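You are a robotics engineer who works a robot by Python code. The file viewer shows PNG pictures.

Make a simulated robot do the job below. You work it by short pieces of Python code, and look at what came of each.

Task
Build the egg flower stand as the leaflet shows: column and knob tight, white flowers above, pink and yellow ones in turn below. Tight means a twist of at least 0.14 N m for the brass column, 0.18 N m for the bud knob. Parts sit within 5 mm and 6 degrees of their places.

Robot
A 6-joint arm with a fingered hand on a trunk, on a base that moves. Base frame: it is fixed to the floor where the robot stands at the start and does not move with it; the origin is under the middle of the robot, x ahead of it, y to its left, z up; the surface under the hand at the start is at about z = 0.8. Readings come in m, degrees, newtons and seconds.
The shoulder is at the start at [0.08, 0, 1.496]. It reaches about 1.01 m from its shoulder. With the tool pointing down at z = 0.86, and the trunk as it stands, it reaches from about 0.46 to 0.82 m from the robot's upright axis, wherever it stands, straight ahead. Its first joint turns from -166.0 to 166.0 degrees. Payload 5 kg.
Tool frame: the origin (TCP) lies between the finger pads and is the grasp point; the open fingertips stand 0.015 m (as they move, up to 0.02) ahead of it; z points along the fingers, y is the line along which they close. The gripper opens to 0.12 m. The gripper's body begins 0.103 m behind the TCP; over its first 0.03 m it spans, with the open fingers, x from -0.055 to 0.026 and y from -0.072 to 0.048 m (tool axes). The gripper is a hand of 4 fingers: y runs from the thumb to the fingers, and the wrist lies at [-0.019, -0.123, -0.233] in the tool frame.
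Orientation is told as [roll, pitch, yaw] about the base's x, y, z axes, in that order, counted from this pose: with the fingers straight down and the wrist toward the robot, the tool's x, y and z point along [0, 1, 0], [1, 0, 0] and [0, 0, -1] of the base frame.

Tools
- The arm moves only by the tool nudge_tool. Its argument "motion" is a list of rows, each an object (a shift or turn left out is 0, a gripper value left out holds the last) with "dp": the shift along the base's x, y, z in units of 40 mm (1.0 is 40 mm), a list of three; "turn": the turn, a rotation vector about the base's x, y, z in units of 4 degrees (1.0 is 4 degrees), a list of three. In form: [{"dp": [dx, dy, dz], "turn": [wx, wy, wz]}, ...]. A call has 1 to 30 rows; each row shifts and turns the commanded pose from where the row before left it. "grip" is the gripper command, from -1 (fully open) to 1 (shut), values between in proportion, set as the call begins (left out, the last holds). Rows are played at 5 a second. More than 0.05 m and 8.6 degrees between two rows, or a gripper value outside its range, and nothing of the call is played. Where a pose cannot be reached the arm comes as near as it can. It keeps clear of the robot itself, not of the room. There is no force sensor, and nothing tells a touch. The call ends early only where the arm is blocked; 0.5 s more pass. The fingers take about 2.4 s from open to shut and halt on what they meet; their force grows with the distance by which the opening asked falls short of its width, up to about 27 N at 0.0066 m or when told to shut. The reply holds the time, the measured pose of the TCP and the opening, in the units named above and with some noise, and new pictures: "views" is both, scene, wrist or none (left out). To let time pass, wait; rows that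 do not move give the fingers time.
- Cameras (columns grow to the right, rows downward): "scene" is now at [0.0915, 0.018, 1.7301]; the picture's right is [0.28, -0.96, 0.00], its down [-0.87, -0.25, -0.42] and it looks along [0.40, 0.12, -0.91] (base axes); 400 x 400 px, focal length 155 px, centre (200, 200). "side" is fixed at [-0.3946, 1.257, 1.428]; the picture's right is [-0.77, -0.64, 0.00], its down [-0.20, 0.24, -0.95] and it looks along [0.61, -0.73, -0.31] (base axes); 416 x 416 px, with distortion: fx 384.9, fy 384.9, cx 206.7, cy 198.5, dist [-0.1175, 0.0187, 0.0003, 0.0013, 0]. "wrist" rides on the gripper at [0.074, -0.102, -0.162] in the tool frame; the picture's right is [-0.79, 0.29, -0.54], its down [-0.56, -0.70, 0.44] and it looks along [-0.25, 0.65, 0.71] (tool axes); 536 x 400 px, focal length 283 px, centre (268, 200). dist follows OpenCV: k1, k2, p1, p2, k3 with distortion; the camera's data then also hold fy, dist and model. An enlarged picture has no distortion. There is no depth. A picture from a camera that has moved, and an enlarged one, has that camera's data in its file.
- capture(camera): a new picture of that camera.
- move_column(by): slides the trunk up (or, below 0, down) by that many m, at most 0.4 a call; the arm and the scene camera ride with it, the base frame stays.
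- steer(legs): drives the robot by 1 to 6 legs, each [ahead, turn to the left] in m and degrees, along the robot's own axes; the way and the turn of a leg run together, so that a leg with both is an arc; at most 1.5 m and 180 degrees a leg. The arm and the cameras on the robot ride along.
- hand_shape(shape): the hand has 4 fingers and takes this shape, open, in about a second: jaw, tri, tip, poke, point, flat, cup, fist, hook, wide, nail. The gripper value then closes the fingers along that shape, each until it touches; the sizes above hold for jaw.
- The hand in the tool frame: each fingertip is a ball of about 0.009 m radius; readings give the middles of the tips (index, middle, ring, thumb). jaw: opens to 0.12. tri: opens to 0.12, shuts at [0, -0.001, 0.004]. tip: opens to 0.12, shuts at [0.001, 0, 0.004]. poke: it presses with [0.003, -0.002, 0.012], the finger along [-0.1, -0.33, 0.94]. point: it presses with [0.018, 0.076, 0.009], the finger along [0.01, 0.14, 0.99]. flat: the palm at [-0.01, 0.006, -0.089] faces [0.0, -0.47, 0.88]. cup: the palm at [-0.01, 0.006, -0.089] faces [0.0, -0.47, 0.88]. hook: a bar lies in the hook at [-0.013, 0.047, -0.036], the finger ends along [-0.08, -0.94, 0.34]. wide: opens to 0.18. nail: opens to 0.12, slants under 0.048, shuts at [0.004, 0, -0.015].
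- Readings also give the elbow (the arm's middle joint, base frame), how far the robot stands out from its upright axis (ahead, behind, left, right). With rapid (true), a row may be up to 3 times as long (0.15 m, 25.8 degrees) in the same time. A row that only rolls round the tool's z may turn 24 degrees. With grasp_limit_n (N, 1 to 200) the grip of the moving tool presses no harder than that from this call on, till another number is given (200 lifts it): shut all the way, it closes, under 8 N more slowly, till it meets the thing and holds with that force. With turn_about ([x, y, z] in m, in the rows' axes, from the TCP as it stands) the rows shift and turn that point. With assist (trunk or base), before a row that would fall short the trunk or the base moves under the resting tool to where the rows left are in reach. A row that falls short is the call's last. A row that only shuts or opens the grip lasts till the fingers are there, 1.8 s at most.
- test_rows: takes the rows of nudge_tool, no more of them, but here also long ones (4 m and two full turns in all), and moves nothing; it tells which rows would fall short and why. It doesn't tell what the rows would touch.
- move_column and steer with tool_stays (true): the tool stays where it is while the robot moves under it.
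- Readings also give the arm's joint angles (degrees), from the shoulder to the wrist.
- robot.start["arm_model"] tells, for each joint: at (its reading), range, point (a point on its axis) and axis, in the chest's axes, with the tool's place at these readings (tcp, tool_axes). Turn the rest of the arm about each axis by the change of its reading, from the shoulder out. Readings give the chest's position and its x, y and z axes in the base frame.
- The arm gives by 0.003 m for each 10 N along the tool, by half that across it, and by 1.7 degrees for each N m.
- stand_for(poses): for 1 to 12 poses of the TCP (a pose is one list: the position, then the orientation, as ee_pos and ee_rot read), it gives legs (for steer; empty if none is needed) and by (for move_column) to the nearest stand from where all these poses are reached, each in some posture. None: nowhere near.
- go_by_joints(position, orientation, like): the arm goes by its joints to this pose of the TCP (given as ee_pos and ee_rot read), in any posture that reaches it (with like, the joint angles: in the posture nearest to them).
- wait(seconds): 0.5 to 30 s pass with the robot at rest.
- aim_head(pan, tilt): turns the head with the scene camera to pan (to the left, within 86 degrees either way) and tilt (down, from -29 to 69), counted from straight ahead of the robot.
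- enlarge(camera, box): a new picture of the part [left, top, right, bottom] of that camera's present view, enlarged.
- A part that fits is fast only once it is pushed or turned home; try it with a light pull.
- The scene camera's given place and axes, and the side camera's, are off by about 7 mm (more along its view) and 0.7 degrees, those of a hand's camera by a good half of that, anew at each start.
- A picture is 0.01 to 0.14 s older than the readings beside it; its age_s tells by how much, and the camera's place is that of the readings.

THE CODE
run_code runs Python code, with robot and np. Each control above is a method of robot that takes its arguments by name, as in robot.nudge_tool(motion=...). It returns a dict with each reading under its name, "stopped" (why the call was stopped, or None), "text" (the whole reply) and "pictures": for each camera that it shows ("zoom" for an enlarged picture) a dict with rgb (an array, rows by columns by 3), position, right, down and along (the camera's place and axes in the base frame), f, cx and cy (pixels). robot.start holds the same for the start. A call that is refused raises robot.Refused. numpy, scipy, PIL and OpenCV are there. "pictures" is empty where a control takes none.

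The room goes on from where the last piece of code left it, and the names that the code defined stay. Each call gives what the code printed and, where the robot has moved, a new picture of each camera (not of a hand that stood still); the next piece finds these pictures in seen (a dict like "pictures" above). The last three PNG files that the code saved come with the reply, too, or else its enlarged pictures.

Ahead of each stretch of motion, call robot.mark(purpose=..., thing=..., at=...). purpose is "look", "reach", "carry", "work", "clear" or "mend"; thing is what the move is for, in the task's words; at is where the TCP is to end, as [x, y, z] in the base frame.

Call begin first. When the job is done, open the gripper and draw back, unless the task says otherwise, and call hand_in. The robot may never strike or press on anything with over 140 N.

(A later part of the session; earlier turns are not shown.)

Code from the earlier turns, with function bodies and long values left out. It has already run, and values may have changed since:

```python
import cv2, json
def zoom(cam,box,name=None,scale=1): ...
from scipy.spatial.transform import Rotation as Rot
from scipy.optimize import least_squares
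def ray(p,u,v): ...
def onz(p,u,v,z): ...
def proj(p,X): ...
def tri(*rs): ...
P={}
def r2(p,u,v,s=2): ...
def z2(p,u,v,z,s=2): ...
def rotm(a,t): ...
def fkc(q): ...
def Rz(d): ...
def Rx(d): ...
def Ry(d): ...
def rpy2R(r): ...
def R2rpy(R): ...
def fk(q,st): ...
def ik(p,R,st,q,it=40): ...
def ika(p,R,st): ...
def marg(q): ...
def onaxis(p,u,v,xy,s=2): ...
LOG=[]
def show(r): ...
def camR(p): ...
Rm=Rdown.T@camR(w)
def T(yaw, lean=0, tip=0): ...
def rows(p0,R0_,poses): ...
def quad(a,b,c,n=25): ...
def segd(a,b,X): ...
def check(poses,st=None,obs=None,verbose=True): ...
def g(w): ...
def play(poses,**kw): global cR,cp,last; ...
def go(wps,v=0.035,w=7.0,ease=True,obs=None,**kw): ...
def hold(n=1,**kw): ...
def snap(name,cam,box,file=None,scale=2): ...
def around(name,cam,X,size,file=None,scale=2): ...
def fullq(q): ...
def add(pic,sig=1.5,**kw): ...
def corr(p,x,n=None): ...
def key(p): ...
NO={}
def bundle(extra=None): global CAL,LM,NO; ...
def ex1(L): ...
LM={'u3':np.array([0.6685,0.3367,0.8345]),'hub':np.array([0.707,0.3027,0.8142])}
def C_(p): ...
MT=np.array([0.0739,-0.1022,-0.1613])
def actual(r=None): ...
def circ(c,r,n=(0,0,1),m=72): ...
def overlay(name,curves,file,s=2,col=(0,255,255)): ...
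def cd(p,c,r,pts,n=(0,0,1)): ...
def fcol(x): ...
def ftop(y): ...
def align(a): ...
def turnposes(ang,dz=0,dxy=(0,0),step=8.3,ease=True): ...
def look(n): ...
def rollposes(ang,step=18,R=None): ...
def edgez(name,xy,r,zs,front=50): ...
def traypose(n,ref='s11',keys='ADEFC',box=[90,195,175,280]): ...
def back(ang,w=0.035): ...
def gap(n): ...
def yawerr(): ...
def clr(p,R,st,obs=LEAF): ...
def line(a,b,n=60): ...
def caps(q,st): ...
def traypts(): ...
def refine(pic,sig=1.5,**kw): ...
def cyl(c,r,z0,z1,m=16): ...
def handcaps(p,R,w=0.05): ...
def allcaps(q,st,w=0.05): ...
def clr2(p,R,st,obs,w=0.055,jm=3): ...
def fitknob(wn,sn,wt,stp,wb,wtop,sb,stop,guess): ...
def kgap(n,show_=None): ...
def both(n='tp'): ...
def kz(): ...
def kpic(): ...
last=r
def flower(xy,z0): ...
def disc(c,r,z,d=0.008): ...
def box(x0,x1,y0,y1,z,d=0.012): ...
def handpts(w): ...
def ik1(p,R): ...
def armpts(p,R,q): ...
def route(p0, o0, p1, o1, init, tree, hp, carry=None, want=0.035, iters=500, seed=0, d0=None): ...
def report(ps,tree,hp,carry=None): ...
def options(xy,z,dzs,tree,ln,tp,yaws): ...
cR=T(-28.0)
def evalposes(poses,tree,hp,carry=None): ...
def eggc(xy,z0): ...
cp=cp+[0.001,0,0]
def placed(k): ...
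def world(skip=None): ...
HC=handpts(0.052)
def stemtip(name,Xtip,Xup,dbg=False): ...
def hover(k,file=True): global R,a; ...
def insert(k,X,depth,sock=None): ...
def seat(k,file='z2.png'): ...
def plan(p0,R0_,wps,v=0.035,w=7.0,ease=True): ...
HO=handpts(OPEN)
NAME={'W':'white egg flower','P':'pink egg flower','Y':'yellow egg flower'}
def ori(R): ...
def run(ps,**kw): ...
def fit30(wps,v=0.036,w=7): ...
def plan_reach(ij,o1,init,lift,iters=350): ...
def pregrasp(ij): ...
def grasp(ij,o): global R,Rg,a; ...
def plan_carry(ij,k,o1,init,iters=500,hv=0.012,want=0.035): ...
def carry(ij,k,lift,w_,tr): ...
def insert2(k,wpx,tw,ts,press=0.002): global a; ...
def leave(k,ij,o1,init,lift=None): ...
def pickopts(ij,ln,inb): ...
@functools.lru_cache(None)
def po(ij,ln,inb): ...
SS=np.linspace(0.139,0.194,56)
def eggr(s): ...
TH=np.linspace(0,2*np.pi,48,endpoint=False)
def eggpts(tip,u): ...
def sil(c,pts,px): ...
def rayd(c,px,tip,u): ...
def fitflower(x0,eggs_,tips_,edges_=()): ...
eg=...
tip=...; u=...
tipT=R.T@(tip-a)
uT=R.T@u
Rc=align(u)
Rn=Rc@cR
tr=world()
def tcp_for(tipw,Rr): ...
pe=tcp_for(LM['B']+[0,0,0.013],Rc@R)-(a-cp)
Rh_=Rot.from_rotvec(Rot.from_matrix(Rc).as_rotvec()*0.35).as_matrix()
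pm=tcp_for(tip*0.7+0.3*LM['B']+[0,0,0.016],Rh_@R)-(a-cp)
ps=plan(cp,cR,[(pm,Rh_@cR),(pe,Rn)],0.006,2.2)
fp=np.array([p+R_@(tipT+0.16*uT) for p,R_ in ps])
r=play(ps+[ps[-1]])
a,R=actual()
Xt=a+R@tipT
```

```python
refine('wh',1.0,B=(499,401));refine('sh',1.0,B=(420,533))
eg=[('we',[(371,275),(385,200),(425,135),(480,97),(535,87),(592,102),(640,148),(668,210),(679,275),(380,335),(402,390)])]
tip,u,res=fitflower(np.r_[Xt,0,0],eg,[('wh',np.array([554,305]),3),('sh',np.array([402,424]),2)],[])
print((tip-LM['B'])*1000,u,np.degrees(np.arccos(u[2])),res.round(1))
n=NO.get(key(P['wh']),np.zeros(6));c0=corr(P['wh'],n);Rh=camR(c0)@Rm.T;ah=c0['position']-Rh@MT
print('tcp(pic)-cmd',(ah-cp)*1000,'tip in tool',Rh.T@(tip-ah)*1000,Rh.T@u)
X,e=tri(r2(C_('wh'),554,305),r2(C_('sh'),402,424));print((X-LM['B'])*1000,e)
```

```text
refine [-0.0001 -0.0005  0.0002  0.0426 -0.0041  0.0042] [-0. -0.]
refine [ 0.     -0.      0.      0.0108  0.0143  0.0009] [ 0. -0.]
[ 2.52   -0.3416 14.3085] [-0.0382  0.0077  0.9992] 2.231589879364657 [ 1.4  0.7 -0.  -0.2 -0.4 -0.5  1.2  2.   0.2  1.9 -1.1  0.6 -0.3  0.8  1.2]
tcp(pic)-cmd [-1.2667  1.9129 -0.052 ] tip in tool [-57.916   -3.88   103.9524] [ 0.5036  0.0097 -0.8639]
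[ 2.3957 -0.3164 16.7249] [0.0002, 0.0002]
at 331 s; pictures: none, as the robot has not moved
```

```python
def totip(k,tip,u,h,dv=0.005,fixtilt=True):
    # move so that the measured tip comes h above socket k, stem upright; errors are taken as persistent
    a_,R_=actual();Rc=align(u) if fixtilt else np.eye(3)
    pe=cp+(LM[k]+[0,0,h]-(a_+Rc@(tip-a_)))
    return plan(cp,cR,[(pe,Rc@cR)],dv,1.2,False)
def lookat(k,Xt):
    around('wh','wrist',LM[k]+[0,0,0.006],44);around('sh','side',LM[k]+[0,0,0.01],30)
    overlay('wh',[circ(LM[k],0.008,m=40),circ(Xt+[0,0,0.002],0.0038,m=24)],'z1.png');overlay('sh',[circ(LM[k],0.008,m=40),circ(Xt+[0,0,0.002],0.0038,m=24)],'z2.png')
    for nm in('wh','sh'):print(nm,'socket',(proj(C_(nm),LM[k])*2).round(1),'tip',(proj(C_(nm),Xt+[0,0,0.002])*2).round(1))
ps=totip('B',tip,u,0.004);print(len(ps))
r=play(ps);print(r['fingertips'])
lookat('B',LM['B']+[0,0,0.004])
```

```text
3
t 332.3 stop None pos [0.5794, 0.5348, 1.0305] rot [30.4, -0.6, 54.5] err mm [1.1 0.3 0.3] deg [-0.2  -0.12 -0.31] w 0.0178 chest z 1.5567
[[0.0118, 0.0159, 0.0034], [-0.0121, 0.0091, 0.0018], [-0.0335, -0.0045, -0.0787], [0.0003, -0.0181, 0.0017]]
wh socket [513.  356.3] tip [516.7 317.4]
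sh socket [419.5 502.2] tip [416.1 457.5]
at 332 s; pictures: scene, wrist, side, z1.png, z2.png
```

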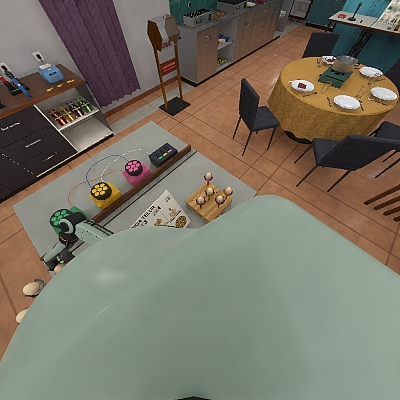

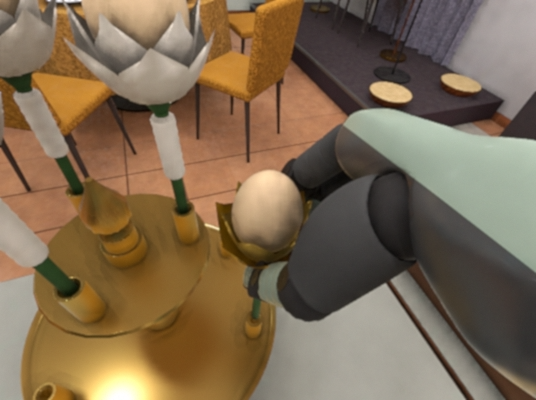

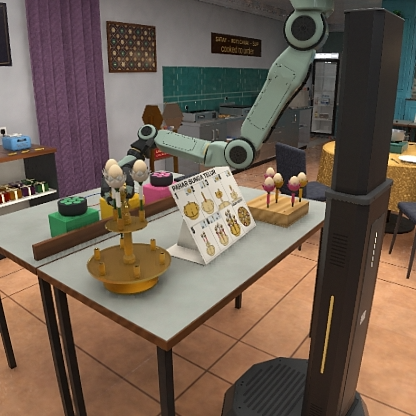

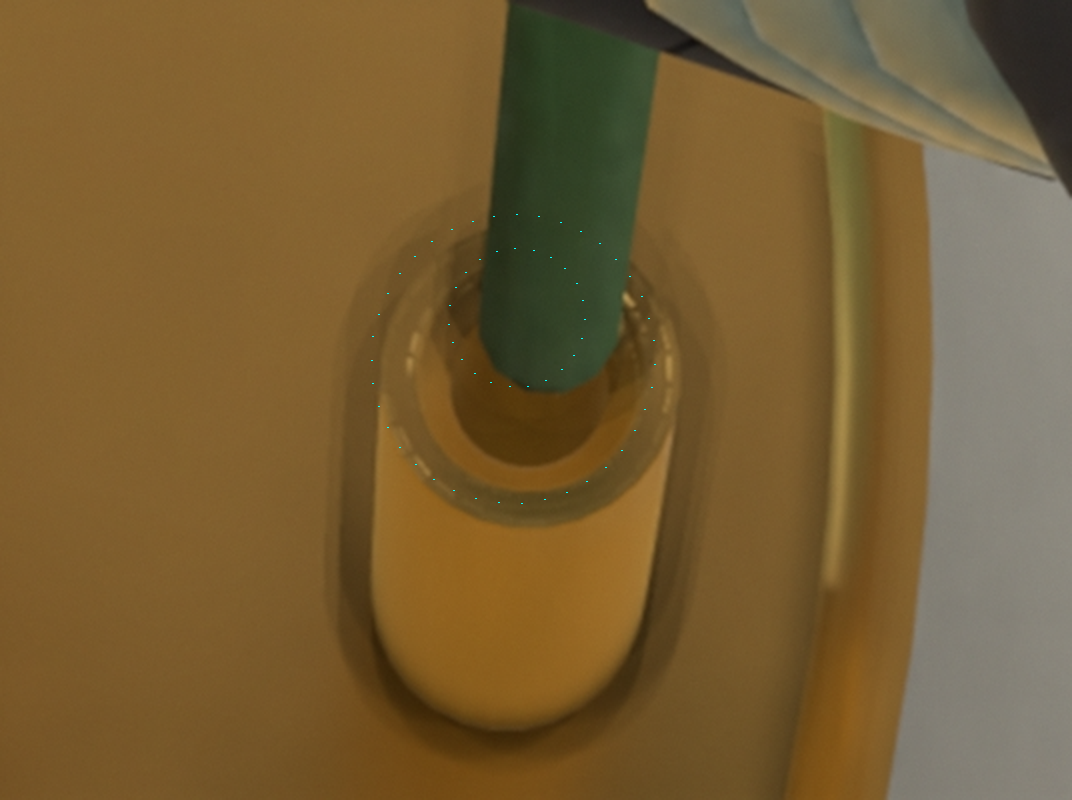

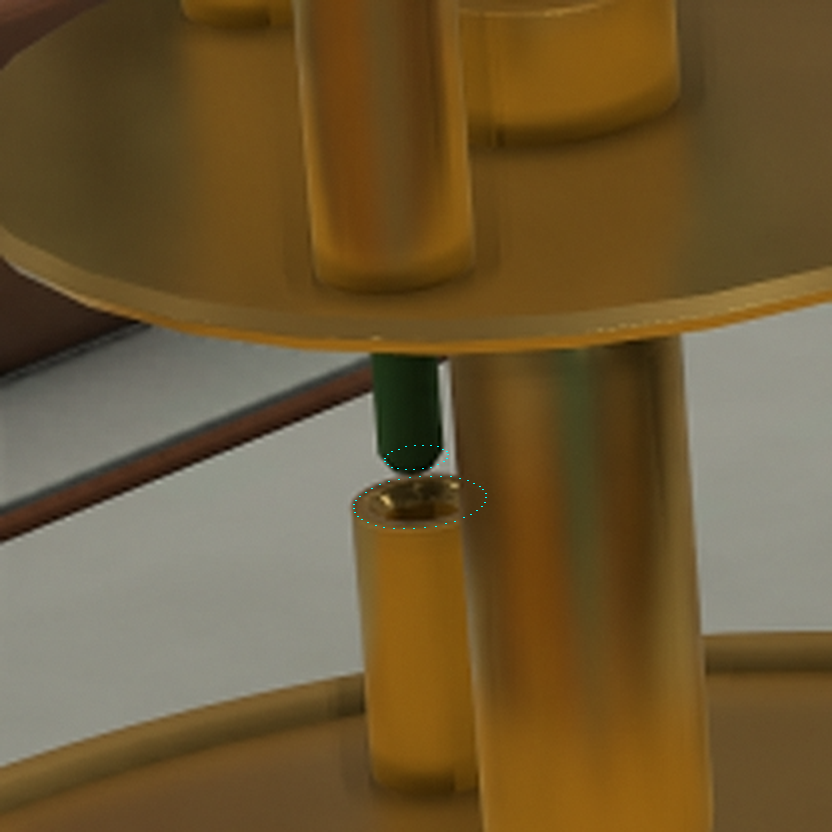

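```python
def tipfrom(k,sw,tw_,ss,ts_):
    refine('wh',1.0,**{k:sw});refine('sh',1.0,**{k:ss})
    X,e=tri(r2(C_('wh'),*tw_),r2(C_('sh'),*ts_));X=X-[0,0,0.0024];print('tip-socket',((X-LM[k])*1000).round(2),e);return X
X=tipfrom('B',(531,375),(551,325),(418,503),(410,455))
d=LM['B']-X;p0=cp+d
r=play([(p0+[0,0,z],cR) for z in (0.003,0.001,-0.001,-0.0035,-0.007)]);print(r['fingertips'])
lookat('B',LM['B']+[0,0,-0.002])
```

```text
refine [-0.0007 -0.0006  0.0002  0.0535 -0.0516  0.0244] [-0. -0.]
refine [ 0.0001 -0.      0.      0.0145  0.021   0.001 ] [ 0. -0.]
tip-socket [0.93 0.1  3.93] [0.0001, 0.0001]
t 333.8 stop None pos [0.5771, 0.5352, 1.0202] rot [30.3, -0.6, 54.5] err mm [-0.3  0.8  0.9] deg [-0.26 -0.2  -0.31] w 0.015 chest z 1.5567
[[0.0114, 0.0143, 0.0045], [-0.012, 0.0086, 0.002], [-0.0335, -0.0045, -0.0787], [0.001, -0.0152, 0.0016]]
wh socket [503.2 366.2] tip [503.2 366.2]
sh socket [418. 503.] tip [418. 503.]
at 334 s; pictures: scene, wrist, side, z1.png, z2.png
```

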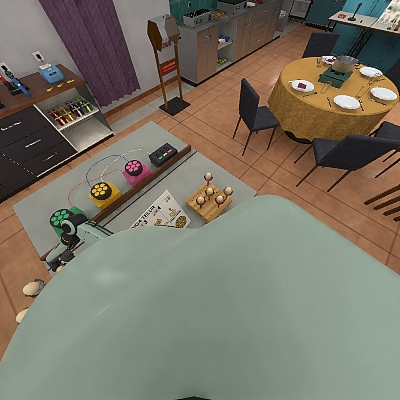

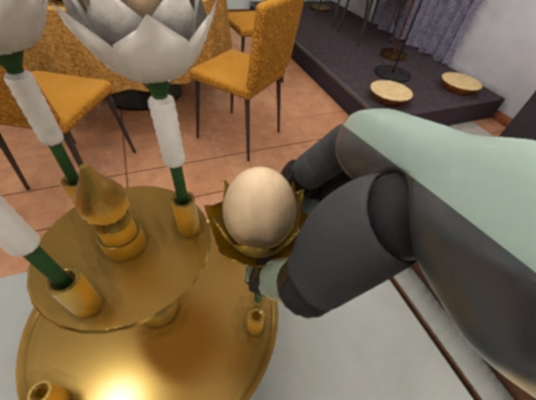

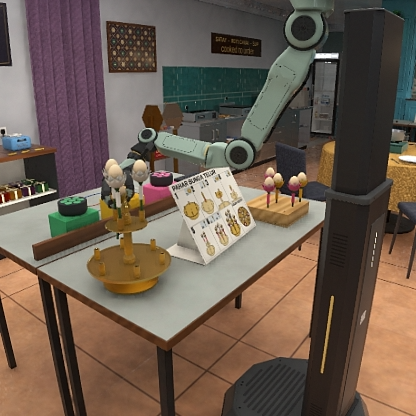

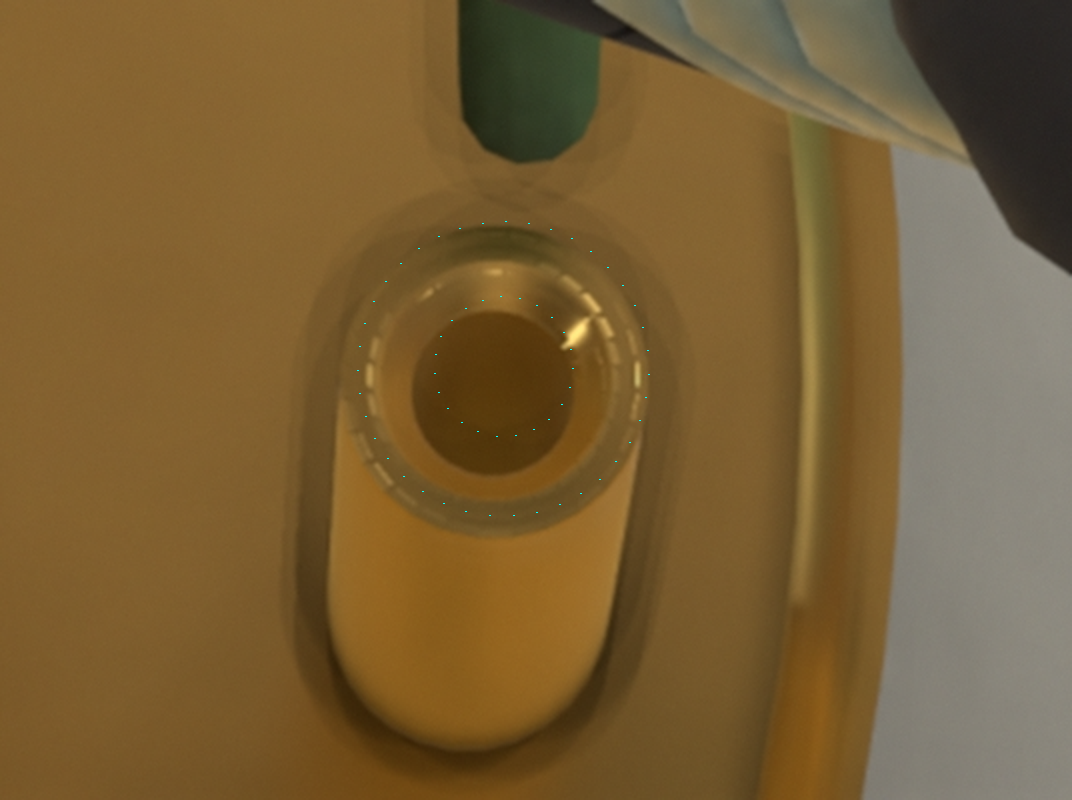

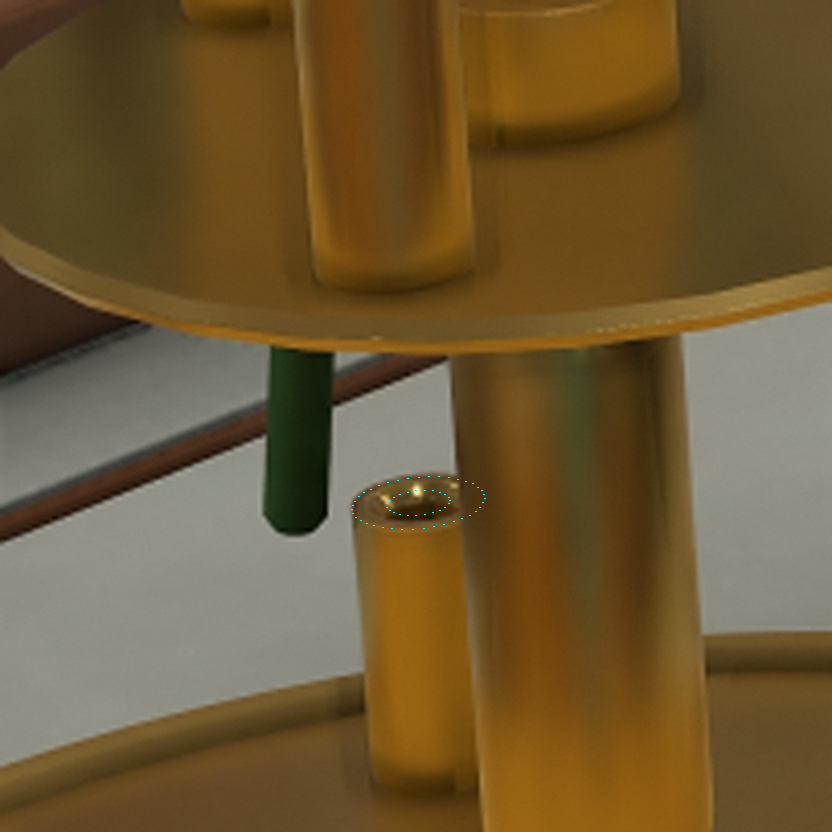

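```python
a,R=actual()
snap('we','wrist',[185,150,335,335],'z1.png')
around('se','side',a+[0,0,0.02],60,'z2.png')
X=tipfrom('B',(492,381),(529,108),(418,503),(295,514))
```

```text
refine [ 0.0004 -0.0005  0.0002  0.0411  0.0309 -0.0109] [ 0. -0.]
refine [ 0.0001 -0.      0.      0.0145  0.021   0.001 ] [ 0. -0.]
tip-socket [ 6.34 13.61 -0.97] [0.0001, 0.0001]
at 334 s; pictures: z1.png, z2.png
```

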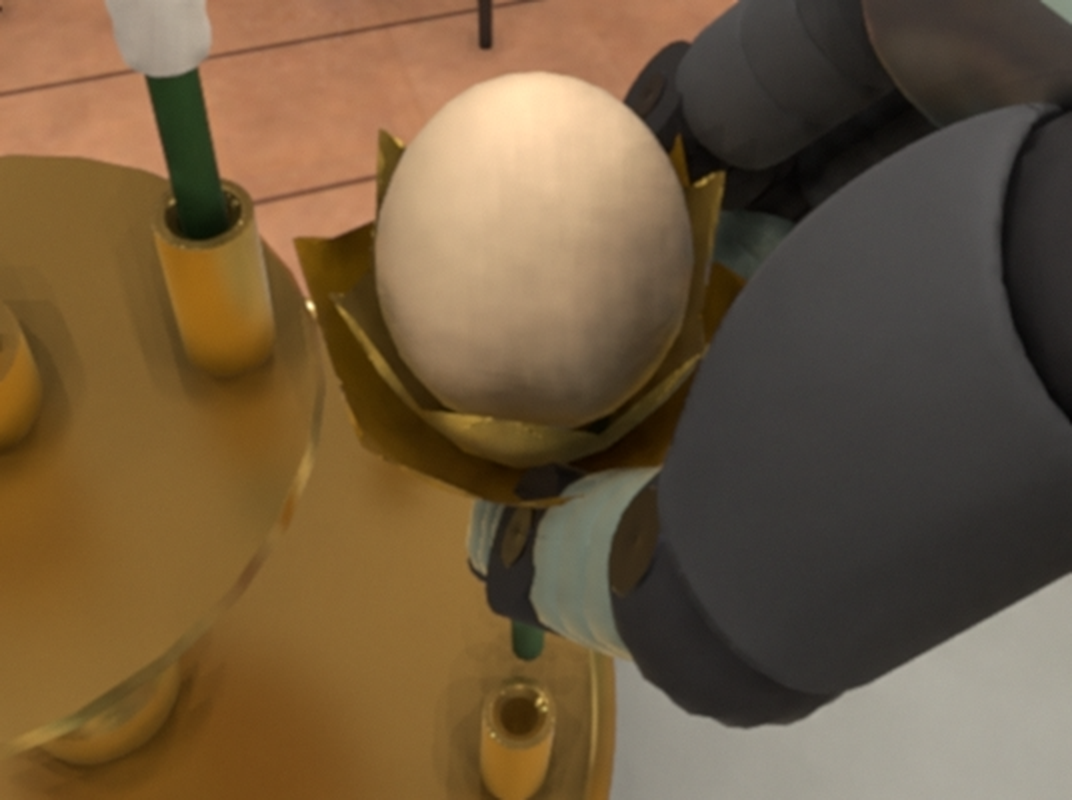

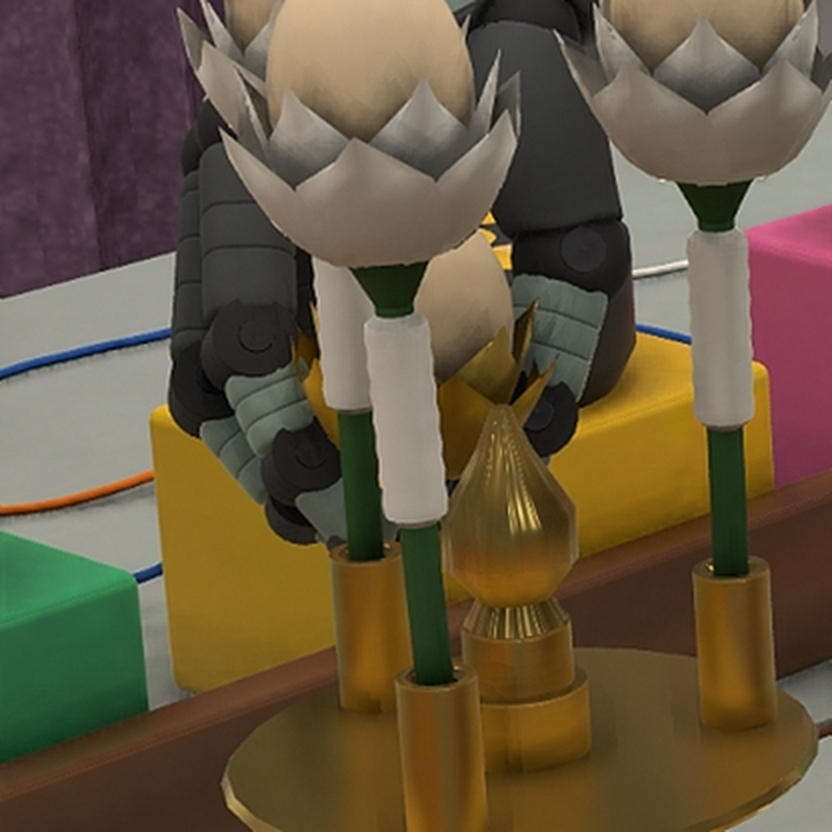

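```python
def tiprel(tip,u,a,R,ft):
    for nm,f in zip(('index','middle','ring','thumb'),ft):
        v=a+R@np.array(f)-tip;s=v@u;print(nm,'along',round(s*1000,1),'radial',round(np.linalg.norm(v-s*u)*1000,1),'dir(tool)',(R.T@(v-s*u)*1000).round(1))
eg=[('we',[(376,258),(390,180),(430,118),(485,80),(537,72),(595,86),(648,128),(682,195),(694,265),(385,320),(410,380),(680,330)]),('se',[(485,240),(503,275),(514,320)])]
tip,u,res=fitflower(np.r_[X,0,0],eg,[('wh',np.array([529,108]),3),('sh',np.array([295,515]),2)],[])
print((tip-LM['B'])*1000,u,np.degrees(np.arccos(u[2])),res.round(1))
n=NO.get(key(P['wh']),np.zeros(6));c0=corr(P['wh'],n);Rh=camR(c0)@Rm.T;ah=c0['position']-Rh@MT
print('tcp(pic)-cmd',(ah-cp)*1000,'tip in tool',Rh.T@(tip-ah)*1000,Rh.T@u)
tiprel(tip,u,ah,Rh,last['fingertips'])
print('before');tiprel(np.array([-57.916,-3.88,103.95])/1000,np.array([0.5036,0.0097,-0.8639]),np.zeros(3),np.eye(3),[[0.0118, 0.0159, 0.0034], [-0.0121, 0.0091, 0.0018], [-0.0335, -0.0045, -0.0787], [0.0003, -0.0181, 0.0017]])
print('first');tiprel(tipT,uT,np.zeros(3),np.eye(3),[[0.0113, 0.017, 0.0029], [-0.0108, 0.015, 0.0021], [-0.0335, -0.0045, -0.0787], [-0.0001, -0.0176, 0.0016]])
for c_,R_,r_ in LOG[-40:]: print(r_['t'],r_['gripper_width'],r_['fingertips'][0],r_['fingertips'][1],r_['fingertips'][3],r_['ee_pos'][2])
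```

```text
[ 6.5226 13.8148 -1.0106] [-0.0685 -0.0794  0.9945] 6.019125926008914 [ 0.9  0.4  0.2 -0.8 -0.3 -0.3 -0.1  0.9 -0.7  0.6 -3.  -0.5  1.6  1.1 -0.7  0.3 -0.   0.3  1.1]
tcp(pic)-cmd [-0.4055  2.2569  0.9113] tip in tool [-53.4439  10.8599 101.0131] [ 0.5106 -0.0932 -0.8547]
index along 115.3 radial 15.5 dir(tool) [ 6.  14.2  2. ]
middle along 106.0 radial 17.0 dir(tool) [-12.7   7.6  -8.4]
ring along 165.2 radial 75.1 dir(tool) [-64.4   0.  -38.5]
thumb along 115.2 radial 16.0 dir(tool) [ -4.4 -15.3  -0.9]
before
index along 122.2 radial 20.9 dir(tool) [ 8.2 18.6  5. ]
middle along 111.4 radial 16.8 dir(tool) [-10.3  11.9  -5.9]
ring along 170.1 radial 70.9 dir(tool) [-61.2  -2.3 -35.7]
thumb along 117.5 radial 15.4 dir(tool) [ -1.  -15.4  -0.7]
first
index along 123.8 radial 20.8 dir(tool) [ 7.7 18.8  4.9]
middle along 113.8 radial 20.1 dir(tool) [-9.6 17.1 -4.7]
ring along 173.2 radial 69.5 dir(tool) [-60.8  -4.2 -33.4]
thumb along 118.4 radial 15.8 dir(tool) [ -1.1 -15.7  -1.2]
247.6 0.0503 [0.0112, 0.0331, 0.0051] [-0.0111, 0.0354, 0.0039] [-0.0005, -0.0367, 0.0034] 0.9678
248.9 0.0502 [0.0112, 0.0331, 0.0051] [-0.0111, 0.0354, 0.0039] [-0.0005, -0.0367, 0.0034] 0.9805
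250.4 0.0502 [0.0112, 0.0331, 0.0051] [-0.0111, 0.0354, 0.0039] [-0.0005, -0.0367, 0.0034] 1.0402
257.0 0.0489 [0.0113, 0.0317, 0.0051] [-0.0111, 0.0354, 0.0039] [-0.0005, -0.0367, 0.0034] 1.2433
258.9 0.0489 [0.0113, 0.0317, 0.0051] [-0.0111, 0.0354, 0.0039] [-0.0005, -0.0367, 0.0034] 1.2063
259.1 0.0489 [0.0113, 0.0317, 0.0051] [-0.0111, 0.0354, 0.0039] [-0.0005, -0.0367, 0.0034] 1.2066
261.3 0.0489 [0.0113, 0.0317, 0.0051] [-0.0108, 0.0347, 0.0049] [-0.0005, -0.0367, 0.0034] 1.1717
262.6 0.0493 [0.0113, 0.0317, 0.0051] [-0.0108, 0.0347, 0.0049] [0.0011, -0.0362, 0.0031] 1.1642
263.4 0.0493 [0.0113, 0.0317, 0.0051] [-0.0108, 0.0347, 0.0049] [0.0011, -0.0362, 0.0031] 1.1584
263.8 0.0499 [0.0113, 0.0317, 0.0051] [-0.0108, 0.0347, 0.0049] [0.0011, -0.0362, 0.0031] 1.158
265.3 0.0707 [0.0118, 0.045, 0.0049] [-0.0117, 0.0444, 0.0051] [0.0006, -0.0463, 0.0031] 1.1568
271.7 0.071 [0.0118, 0.045, 0.0049] [-0.0117, 0.0444, 0.0051] [0.0006, -0.0463, 0.0031] 1.029
273.2 0.071 [0.0118, 0.045, 0.0049] [-0.0117, 0.0444, 0.0051] [0.0006, -0.0463, 0.0031] 0.9678
274.6 0.0516 [0.0113, 0.0349, 0.0051] [-0.0122, 0.0336, 0.0056] [-0.0002, -0.0367, 0.0028] 0.9677
275.4 0.0503 [0.0115, 0.0333, 0.0044] [-0.0115, 0.0327, 0.005] [-0.0002, -0.0367, 0.0028] 0.9678
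276.8 0.0502 [0.0115, 0.0333, 0.0044] [-0.0115, 0.0327, 0.005] [-0.0002, -0.0367, 0.0028] 1.0343
283.3 0.0491 [0.0115, 0.0333, 0.0044] [-0.0115, 0.0327, 0.005] [0.0006, -0.037, 0.0043] 1.2073
283.6 0.0491 [0.0115, 0.0333, 0.0044] [-0.0115, 0.0327, 0.005] [0.0006, -0.037, 0.0043] 1.2075
286.2 0.0489 [0.0115, 0.0333, 0.0044] [-0.0115, 0.0327, 0.005] [0.0005, -0.0365, 0.0039] 1.1583
287.7 0.0715 [0.0113, 0.0451, 0.0049] [-0.0105, 0.045, 0.0054] [0.0005, -0.0458, 0.0032] 1.1536
293.1 0.0718 [0.0113, 0.0451, 0.0049] [-0.0105, 0.045, 0.0054] [0.0005, -0.0458, 0.0032] 1.0307
294.5 0.0718 [0.0113, 0.0451, 0.0049] [-0.0105, 0.045, 0.0054] [0.0005, -0.0458, 0.0032] 0.9675
296.2 0.0493 [0.0116, 0.0318, 0.0049] [-0.0108, 0.0341, 0.0049] [0.0, -0.037, 0.0028] 0.9672
296.8 0.0485 [0.0116, 0.0318, 0.0049] [-0.0108, 0.033, 0.0053] [0.0006, -0.0368, 0.0042] 0.9672
298.2 0.0481 [0.0116, 0.0318, 0.0049] [-0.0108, 0.033, 0.0053] [0.0006, -0.0368, 0.0042] 1.0345
303.9 0.0483 [0.0106, 0.0309, 0.0054] [-0.0108, 0.033, 0.0053] [0.0004, -0.036, 0.0045] 1.2074
304.2 0.0483 [0.0106, 0.0309, 0.0054] [-0.0108, 0.033, 0.0053] [0.0004, -0.036, 0.0045] 1.2076
306.7 0.0477 [0.0106, 0.0309, 0.0054] [-0.0108, 0.033, 0.0053] [0.0004, -0.036, 0.0045] 1.1573
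308.4 0.0723 [0.0117, 0.0442, 0.006] [-0.0112, 0.0457, 0.0053] [-0.0001, -0.0472, 0.0041] 1.1549
314.6 0.0722 [0.0117, 0.0442, 0.006] [-0.0112, 0.0457, 0.0053] [-0.0001, -0.0472, 0.0041] 1.0312
315.8 0.0722 [0.0117, 0.0442, 0.006] [-0.0112, 0.0457, 0.0053] [-0.0001, -0.0472, 0.0041] 0.9679
317.1 0.0522 [0.0104, 0.034, 0.0051] [-0.0104, 0.0335, 0.0048] [0.0003, -0.0388, 0.0033] 0.9681
317.9 0.0512 [0.0108, 0.033, 0.0041] [-0.0106, 0.0319, 0.0045] [0.0002, -0.0382, 0.0029] 0.9682
319.3 0.051 [0.0108, 0.033, 0.0041] [-0.0106, 0.0319, 0.0045] [-0.001, -0.0383, 0.0029] 1.0348
325.2 0.0501 [0.0121, 0.0335, 0.0048] [-0.0115, 0.0322, 0.0044] [-0.001, -0.0373, 0.0027] 1.0786
325.9 0.0501 [0.0121, 0.0335, 0.0048] [-0.0115, 0.0322, 0.0044] [-0.001, -0.0373, 0.0027] 1.0785
328.6 0.0266 [0.0113, 0.017, 0.0029] [-0.0108, 0.015, 0.0021] [-0.0001, -0.0176, 0.0016] 1.0275
331.3 0.0178 [0.0118, 0.0159, 0.0034] [-0.0121, 0.0091, 0.0018] [0.0003, -0.0181, 0.0017] 1.0401
332.3 0.0178 [0.0118, 0.0159, 0.0034] [-0.0121, 0.0091, 0.0018] [0.0003, -0.0181, 0.0017] 1.0305
333.8 0.015 [0.0114, 0.0143, 0.0045] [-0.012, 0.0086, 0.002] [0.001, -0.0152, 0.0016] 1.0202
at 334 s; pictures: none, as the robot has not moved
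```

```python
tipT=Rh.T@(tip-ah);uT=Rh.T@u
Rc=align(u);Rn=Rc@cR;err=np.array([-0.0003,0.001,0.0004])
pe=LM['B']+[0,0,0.003]-Rc@Rh@tipT-err
Rq=Rot.from_rotvec(Rot.from_matrix(Rc).as_rotvec()*0.5).as_matrix()
pm=(LM['B']+tip)/2*[1,1,0]+[0,0,LM['B'][2]+0.009]-Rq@Rh@tipT-(ah-cp)
ps=[(cp+[0,0,0.004],cR),(cp+[0,0,0.008],cR)]+plan(cp+[0,0,0.008],cR,[(pm,Rq@cR),(pe+[0,0,0.003],Rn)],0.004,1.6,False)+[(pe,Rn)]
print(ori(Rn));print(np.array([p+err+R_@cR.T@Rh@tipT-LM['B'] for p,R_ in ps])*1000)
d,m=report(ps+[(pe-[0,0,0.04],Rn)],world(),HC);assert d>0.015 and m>5
r=run(ps);print(r['fingertips'])
lookat('B',LM['B']+[0,0,0.003])
```

```text
(np.float64(51.64079612663556), np.float64(-31.060466001902036), np.float64(-6.172081035135627))
[[ 6.628  12.5799  2.4898]
 [ 6.628  12.5799  6.4898]
 [ 5.0118  8.9263  8.0567]
 [ 3.3668  5.6505  8.4887]
 [ 1.6955  2.6943  7.7987]
 [ 0.      0.      6.    ]
 [ 0.      0.      3.    ]]
rows 8 min clear 0.037 t1 at 0 joint margin 27.6 at 5 
  [37 38 41 42 43 42 40 37]
t 335.7 stop None pos [0.579, 0.5327, 1.0256] rot [31.1, 5.3, 54.5] err mm [0.4 1.8 1.2] deg [-0.07 -0.08 -0.32] w 0.0139 chest z 1.5567
[[0.0118, 0.0134, 0.0035], [-0.0118, 0.0055, 0.0008], [-0.0335, -0.0045, -0.0787], [0.0004, -0.0142, 0.0028]]
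wh socket [518.3 362.8] tip [518.6 335.9]
sh socket [418. 503.] tip [415.2 465.7]
at 336 s; pictures: scene, wrist, side, z1.png, z2.png
```

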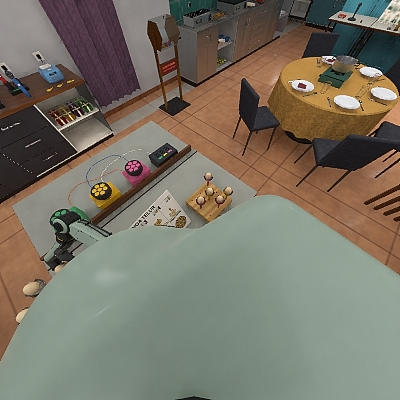

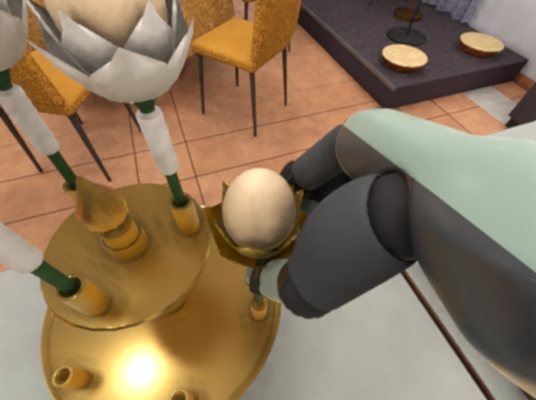

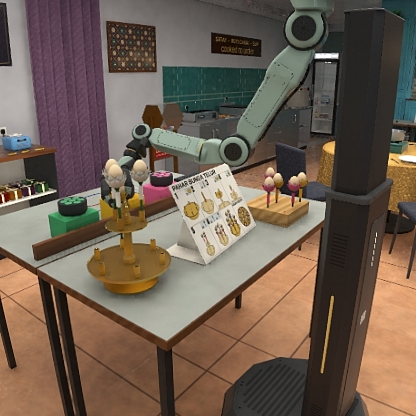

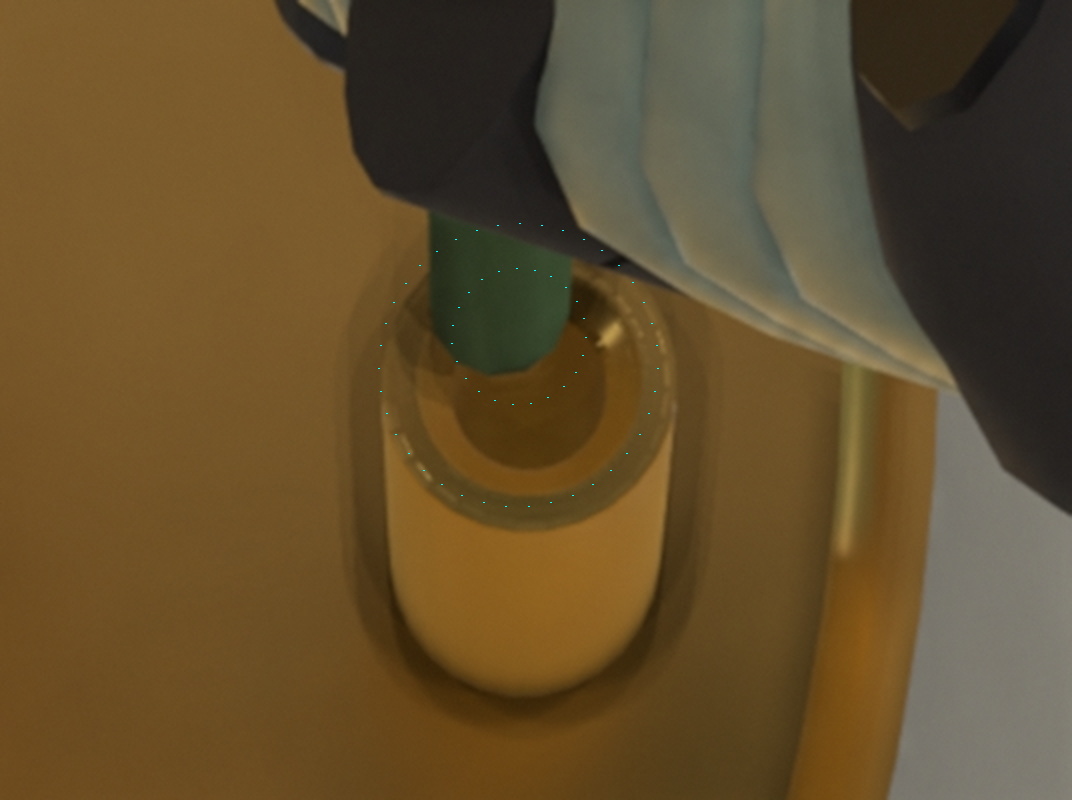

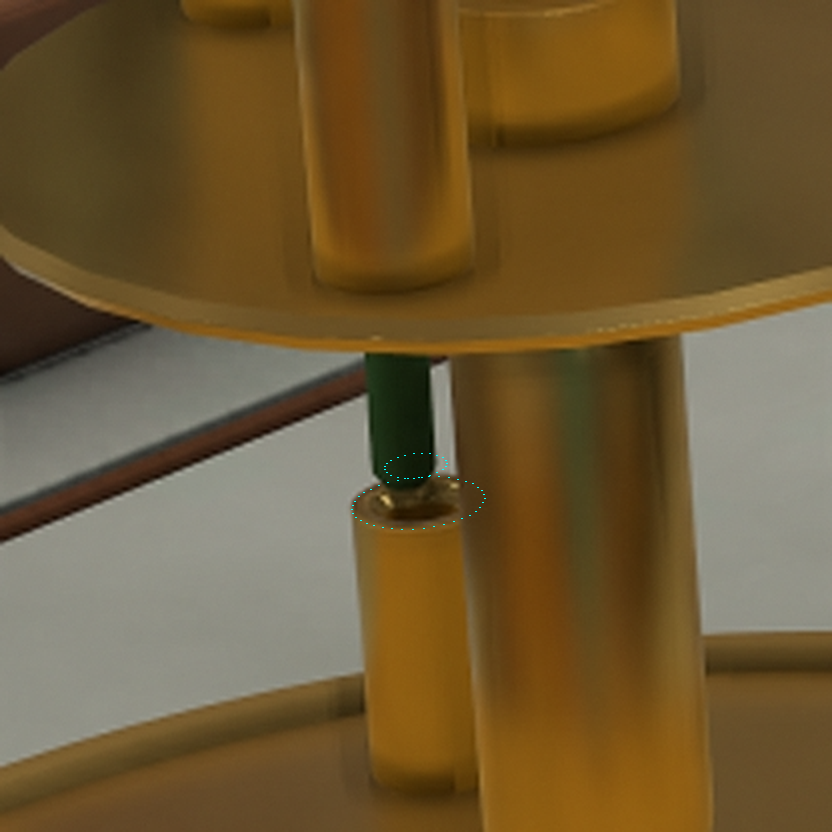

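```python
X=tipfrom('B',(528.5,380),(501,308),(418,503),(403,469))
d=LM['B']-X;p0=cp+d
r=play([(p0+[0,0,z],cR) for z in (0.002,0.001)]);print(r['fingertips'])
lookat('B',LM['B']+[0,0,0.001])
```

```text
refine [-0.0004 -0.0006  0.0002  0.051  -0.0303  0.0127] [-0. -0.]
refine [ 0.0001 -0.      0.      0.0145  0.021   0.001 ] [ 0. -0.]
tip-socket [-0.89  2.63  3.4 ] [0.0001, 0.0001]
t 336.5 stop None pos [0.5789, 0.5288, 1.022] rot [31.1, 5.3, 54.5] err mm [-0.6  0.5 -0. ] deg [-0.07 -0.08 -0.32] w 0.0135 chest z 1.5567
[[0.0118, 0.0134, 0.0035], [-0.0118, 0.0055, 0.0008], [-0.0335, -0.0045, -0.0787], [0.0004, -0.0142, 0.0028]]
wh socket [520.6 361.6] tip [520.8 345. ]
sh socket [418. 503.] tip [416.3 480.7]
at 337 s; pictures: scene, wrist, side, z1.png, z2.png
```

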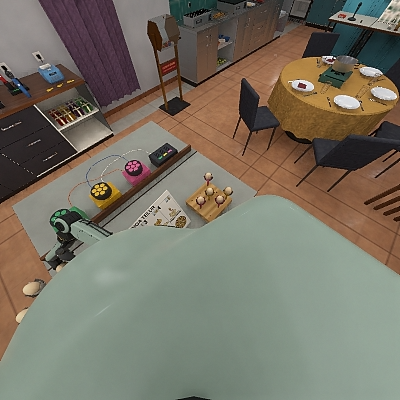

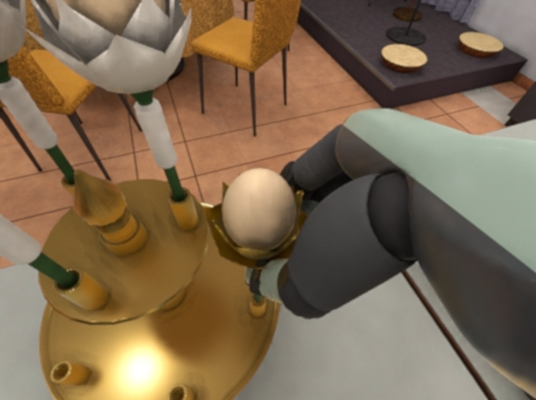

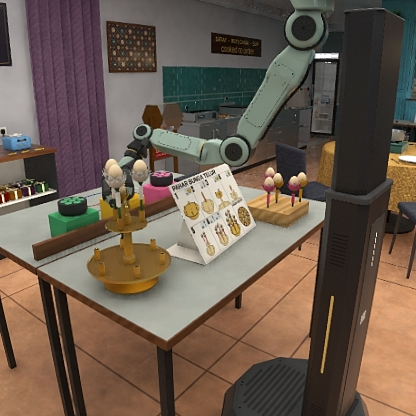

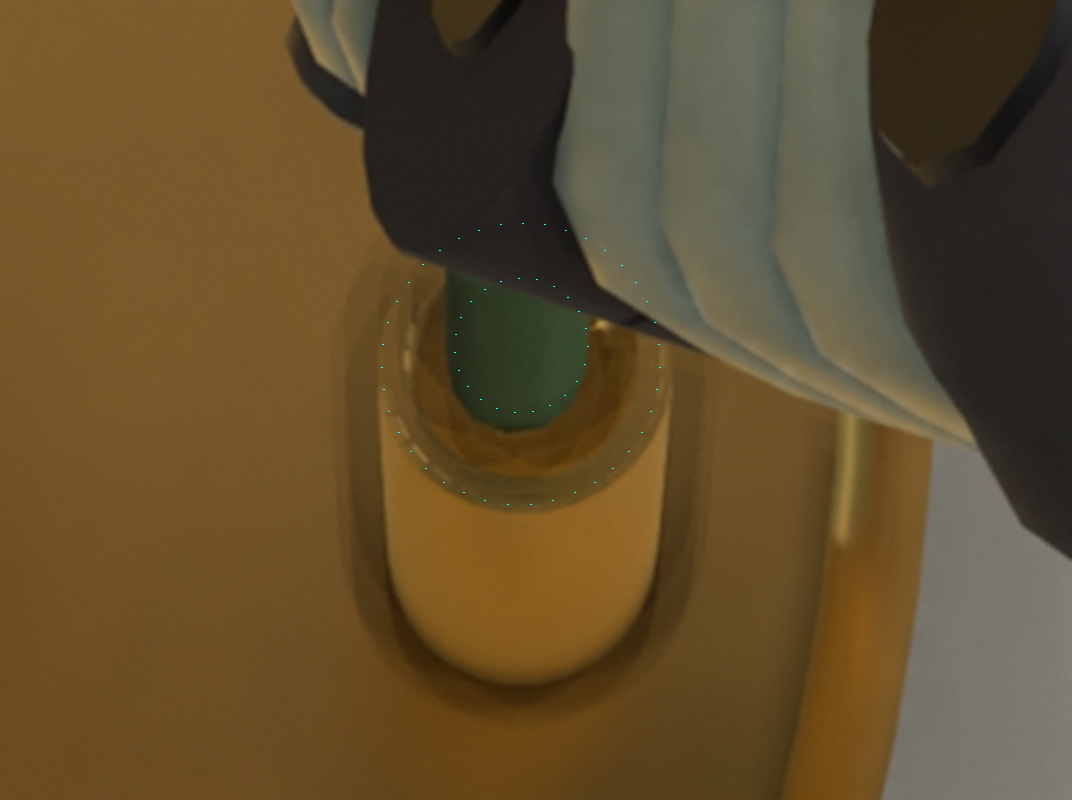

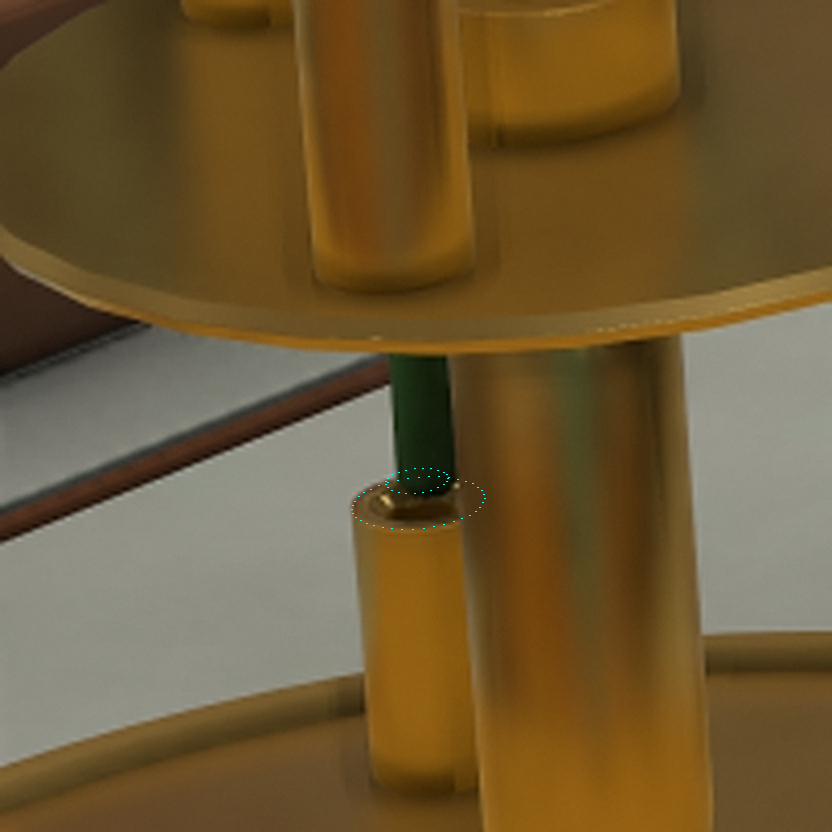

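```python
X=tipfrom('B',(525,360),(518,362),(418,503),(428,477))
d=LM['B']-X;p0=cp+d*[0.5,0.5,1]
r=play([(p0+[0,0,z],cR) for z in (0.0005,-0.0015,-0.004)]);print(r['fingertips'])
lookat('B',LM['B']+[0,0,-0.002])
```

```text
refine [-0.0002  0.0001 -0.     -0.0047 -0.013   0.0044] [-0.  0.]
refine [ 0.0001 -0.      0.      0.0145  0.021   0.001 ] [ 0. -0.]
tip-socket [-0.83 -1.07  1.05] [0.0001, 0.0001]
t 337.4 stop None pos [0.5811, 0.5302, 1.017] rot [31.1, 5.3, 54.5] err mm [1.2 1.4 0. ] deg [-0.07 -0.08 -0.32] w 0.0135 chest z 1.5567
[[0.0118, 0.0134, 0.0035], [-0.0118, 0.0055, 0.0008], [-0.0335, -0.0045, -0.0787], [0.0004, -0.0142, 0.0028]]
wh socket [516.1 362.6] tip [516.1 362.6]
sh socket [418. 503.] tip [418. 503.]
at 337 s; pictures: scene, wrist, side, z1.png, z2.png
```

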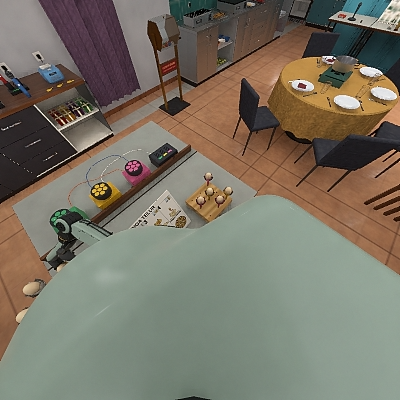

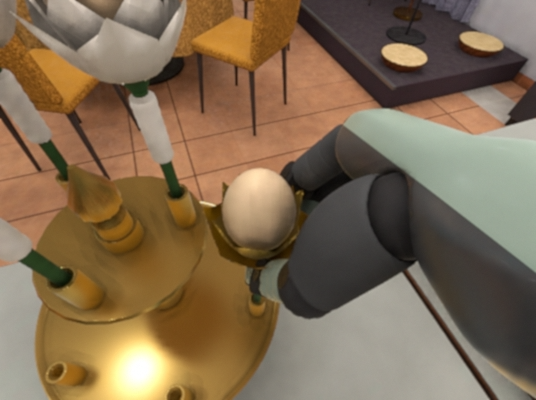

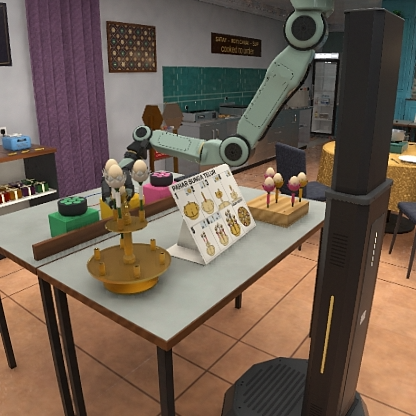

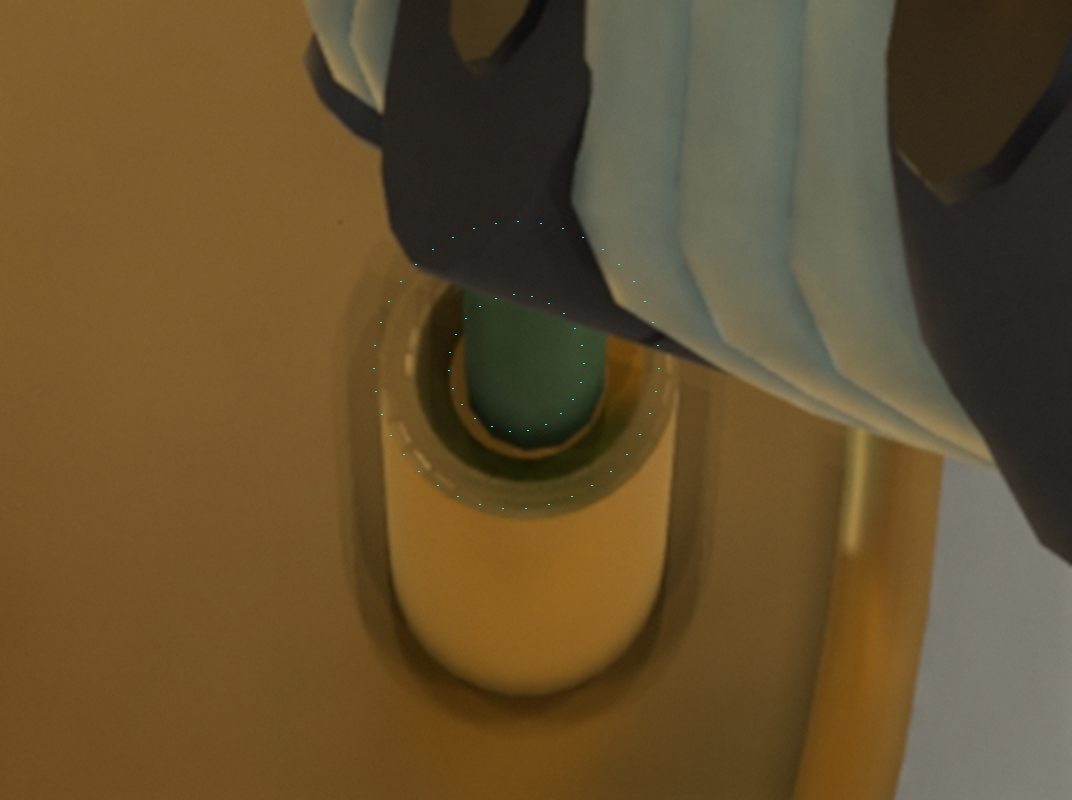

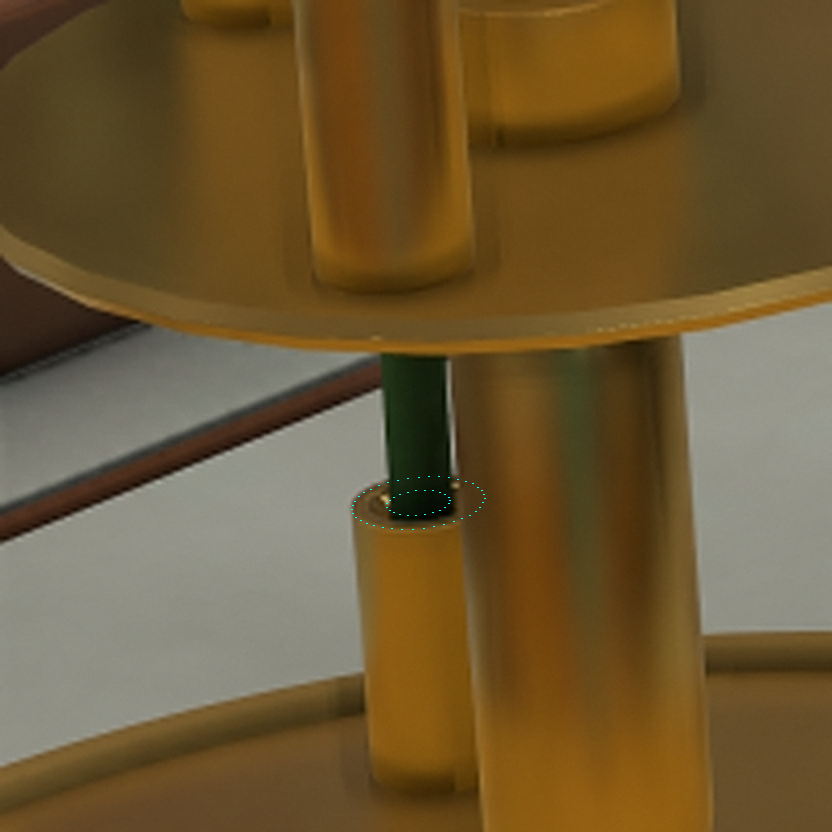

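```python
r=play([(p0+[-0.0003,0,z],cR) for z in (-0.006,-0.009,-0.013,-0.018)]);print(r['fingertips'])
lookat('B',LM['B']+[0,0,-0.002]);snap('we','wrist',[185,150,335,335],'z3.png')
```

```text
t 338.7 stop None pos [0.5782, 0.5319, 1.0035] rot [31.1, 5.3, 54.5] err mm [-1.4  3.1  0.5] deg [-0.07 -0.08 -0.32] w 0.0135 chest z 1.5567
[[0.0118, 0.0134, 0.0035], [-0.0118, 0.0055, 0.0008], [-0.0335, -0.0045, -0.0787], [0.0004, -0.0142, 0.0028]]
wh socket [513.5 355.9] tip [513.5 355.9]
sh socket [418. 503.] tip [418. 503.]
at 339 s; pictures: scene, wrist, side, z1.png, z2.png, z3.png
```

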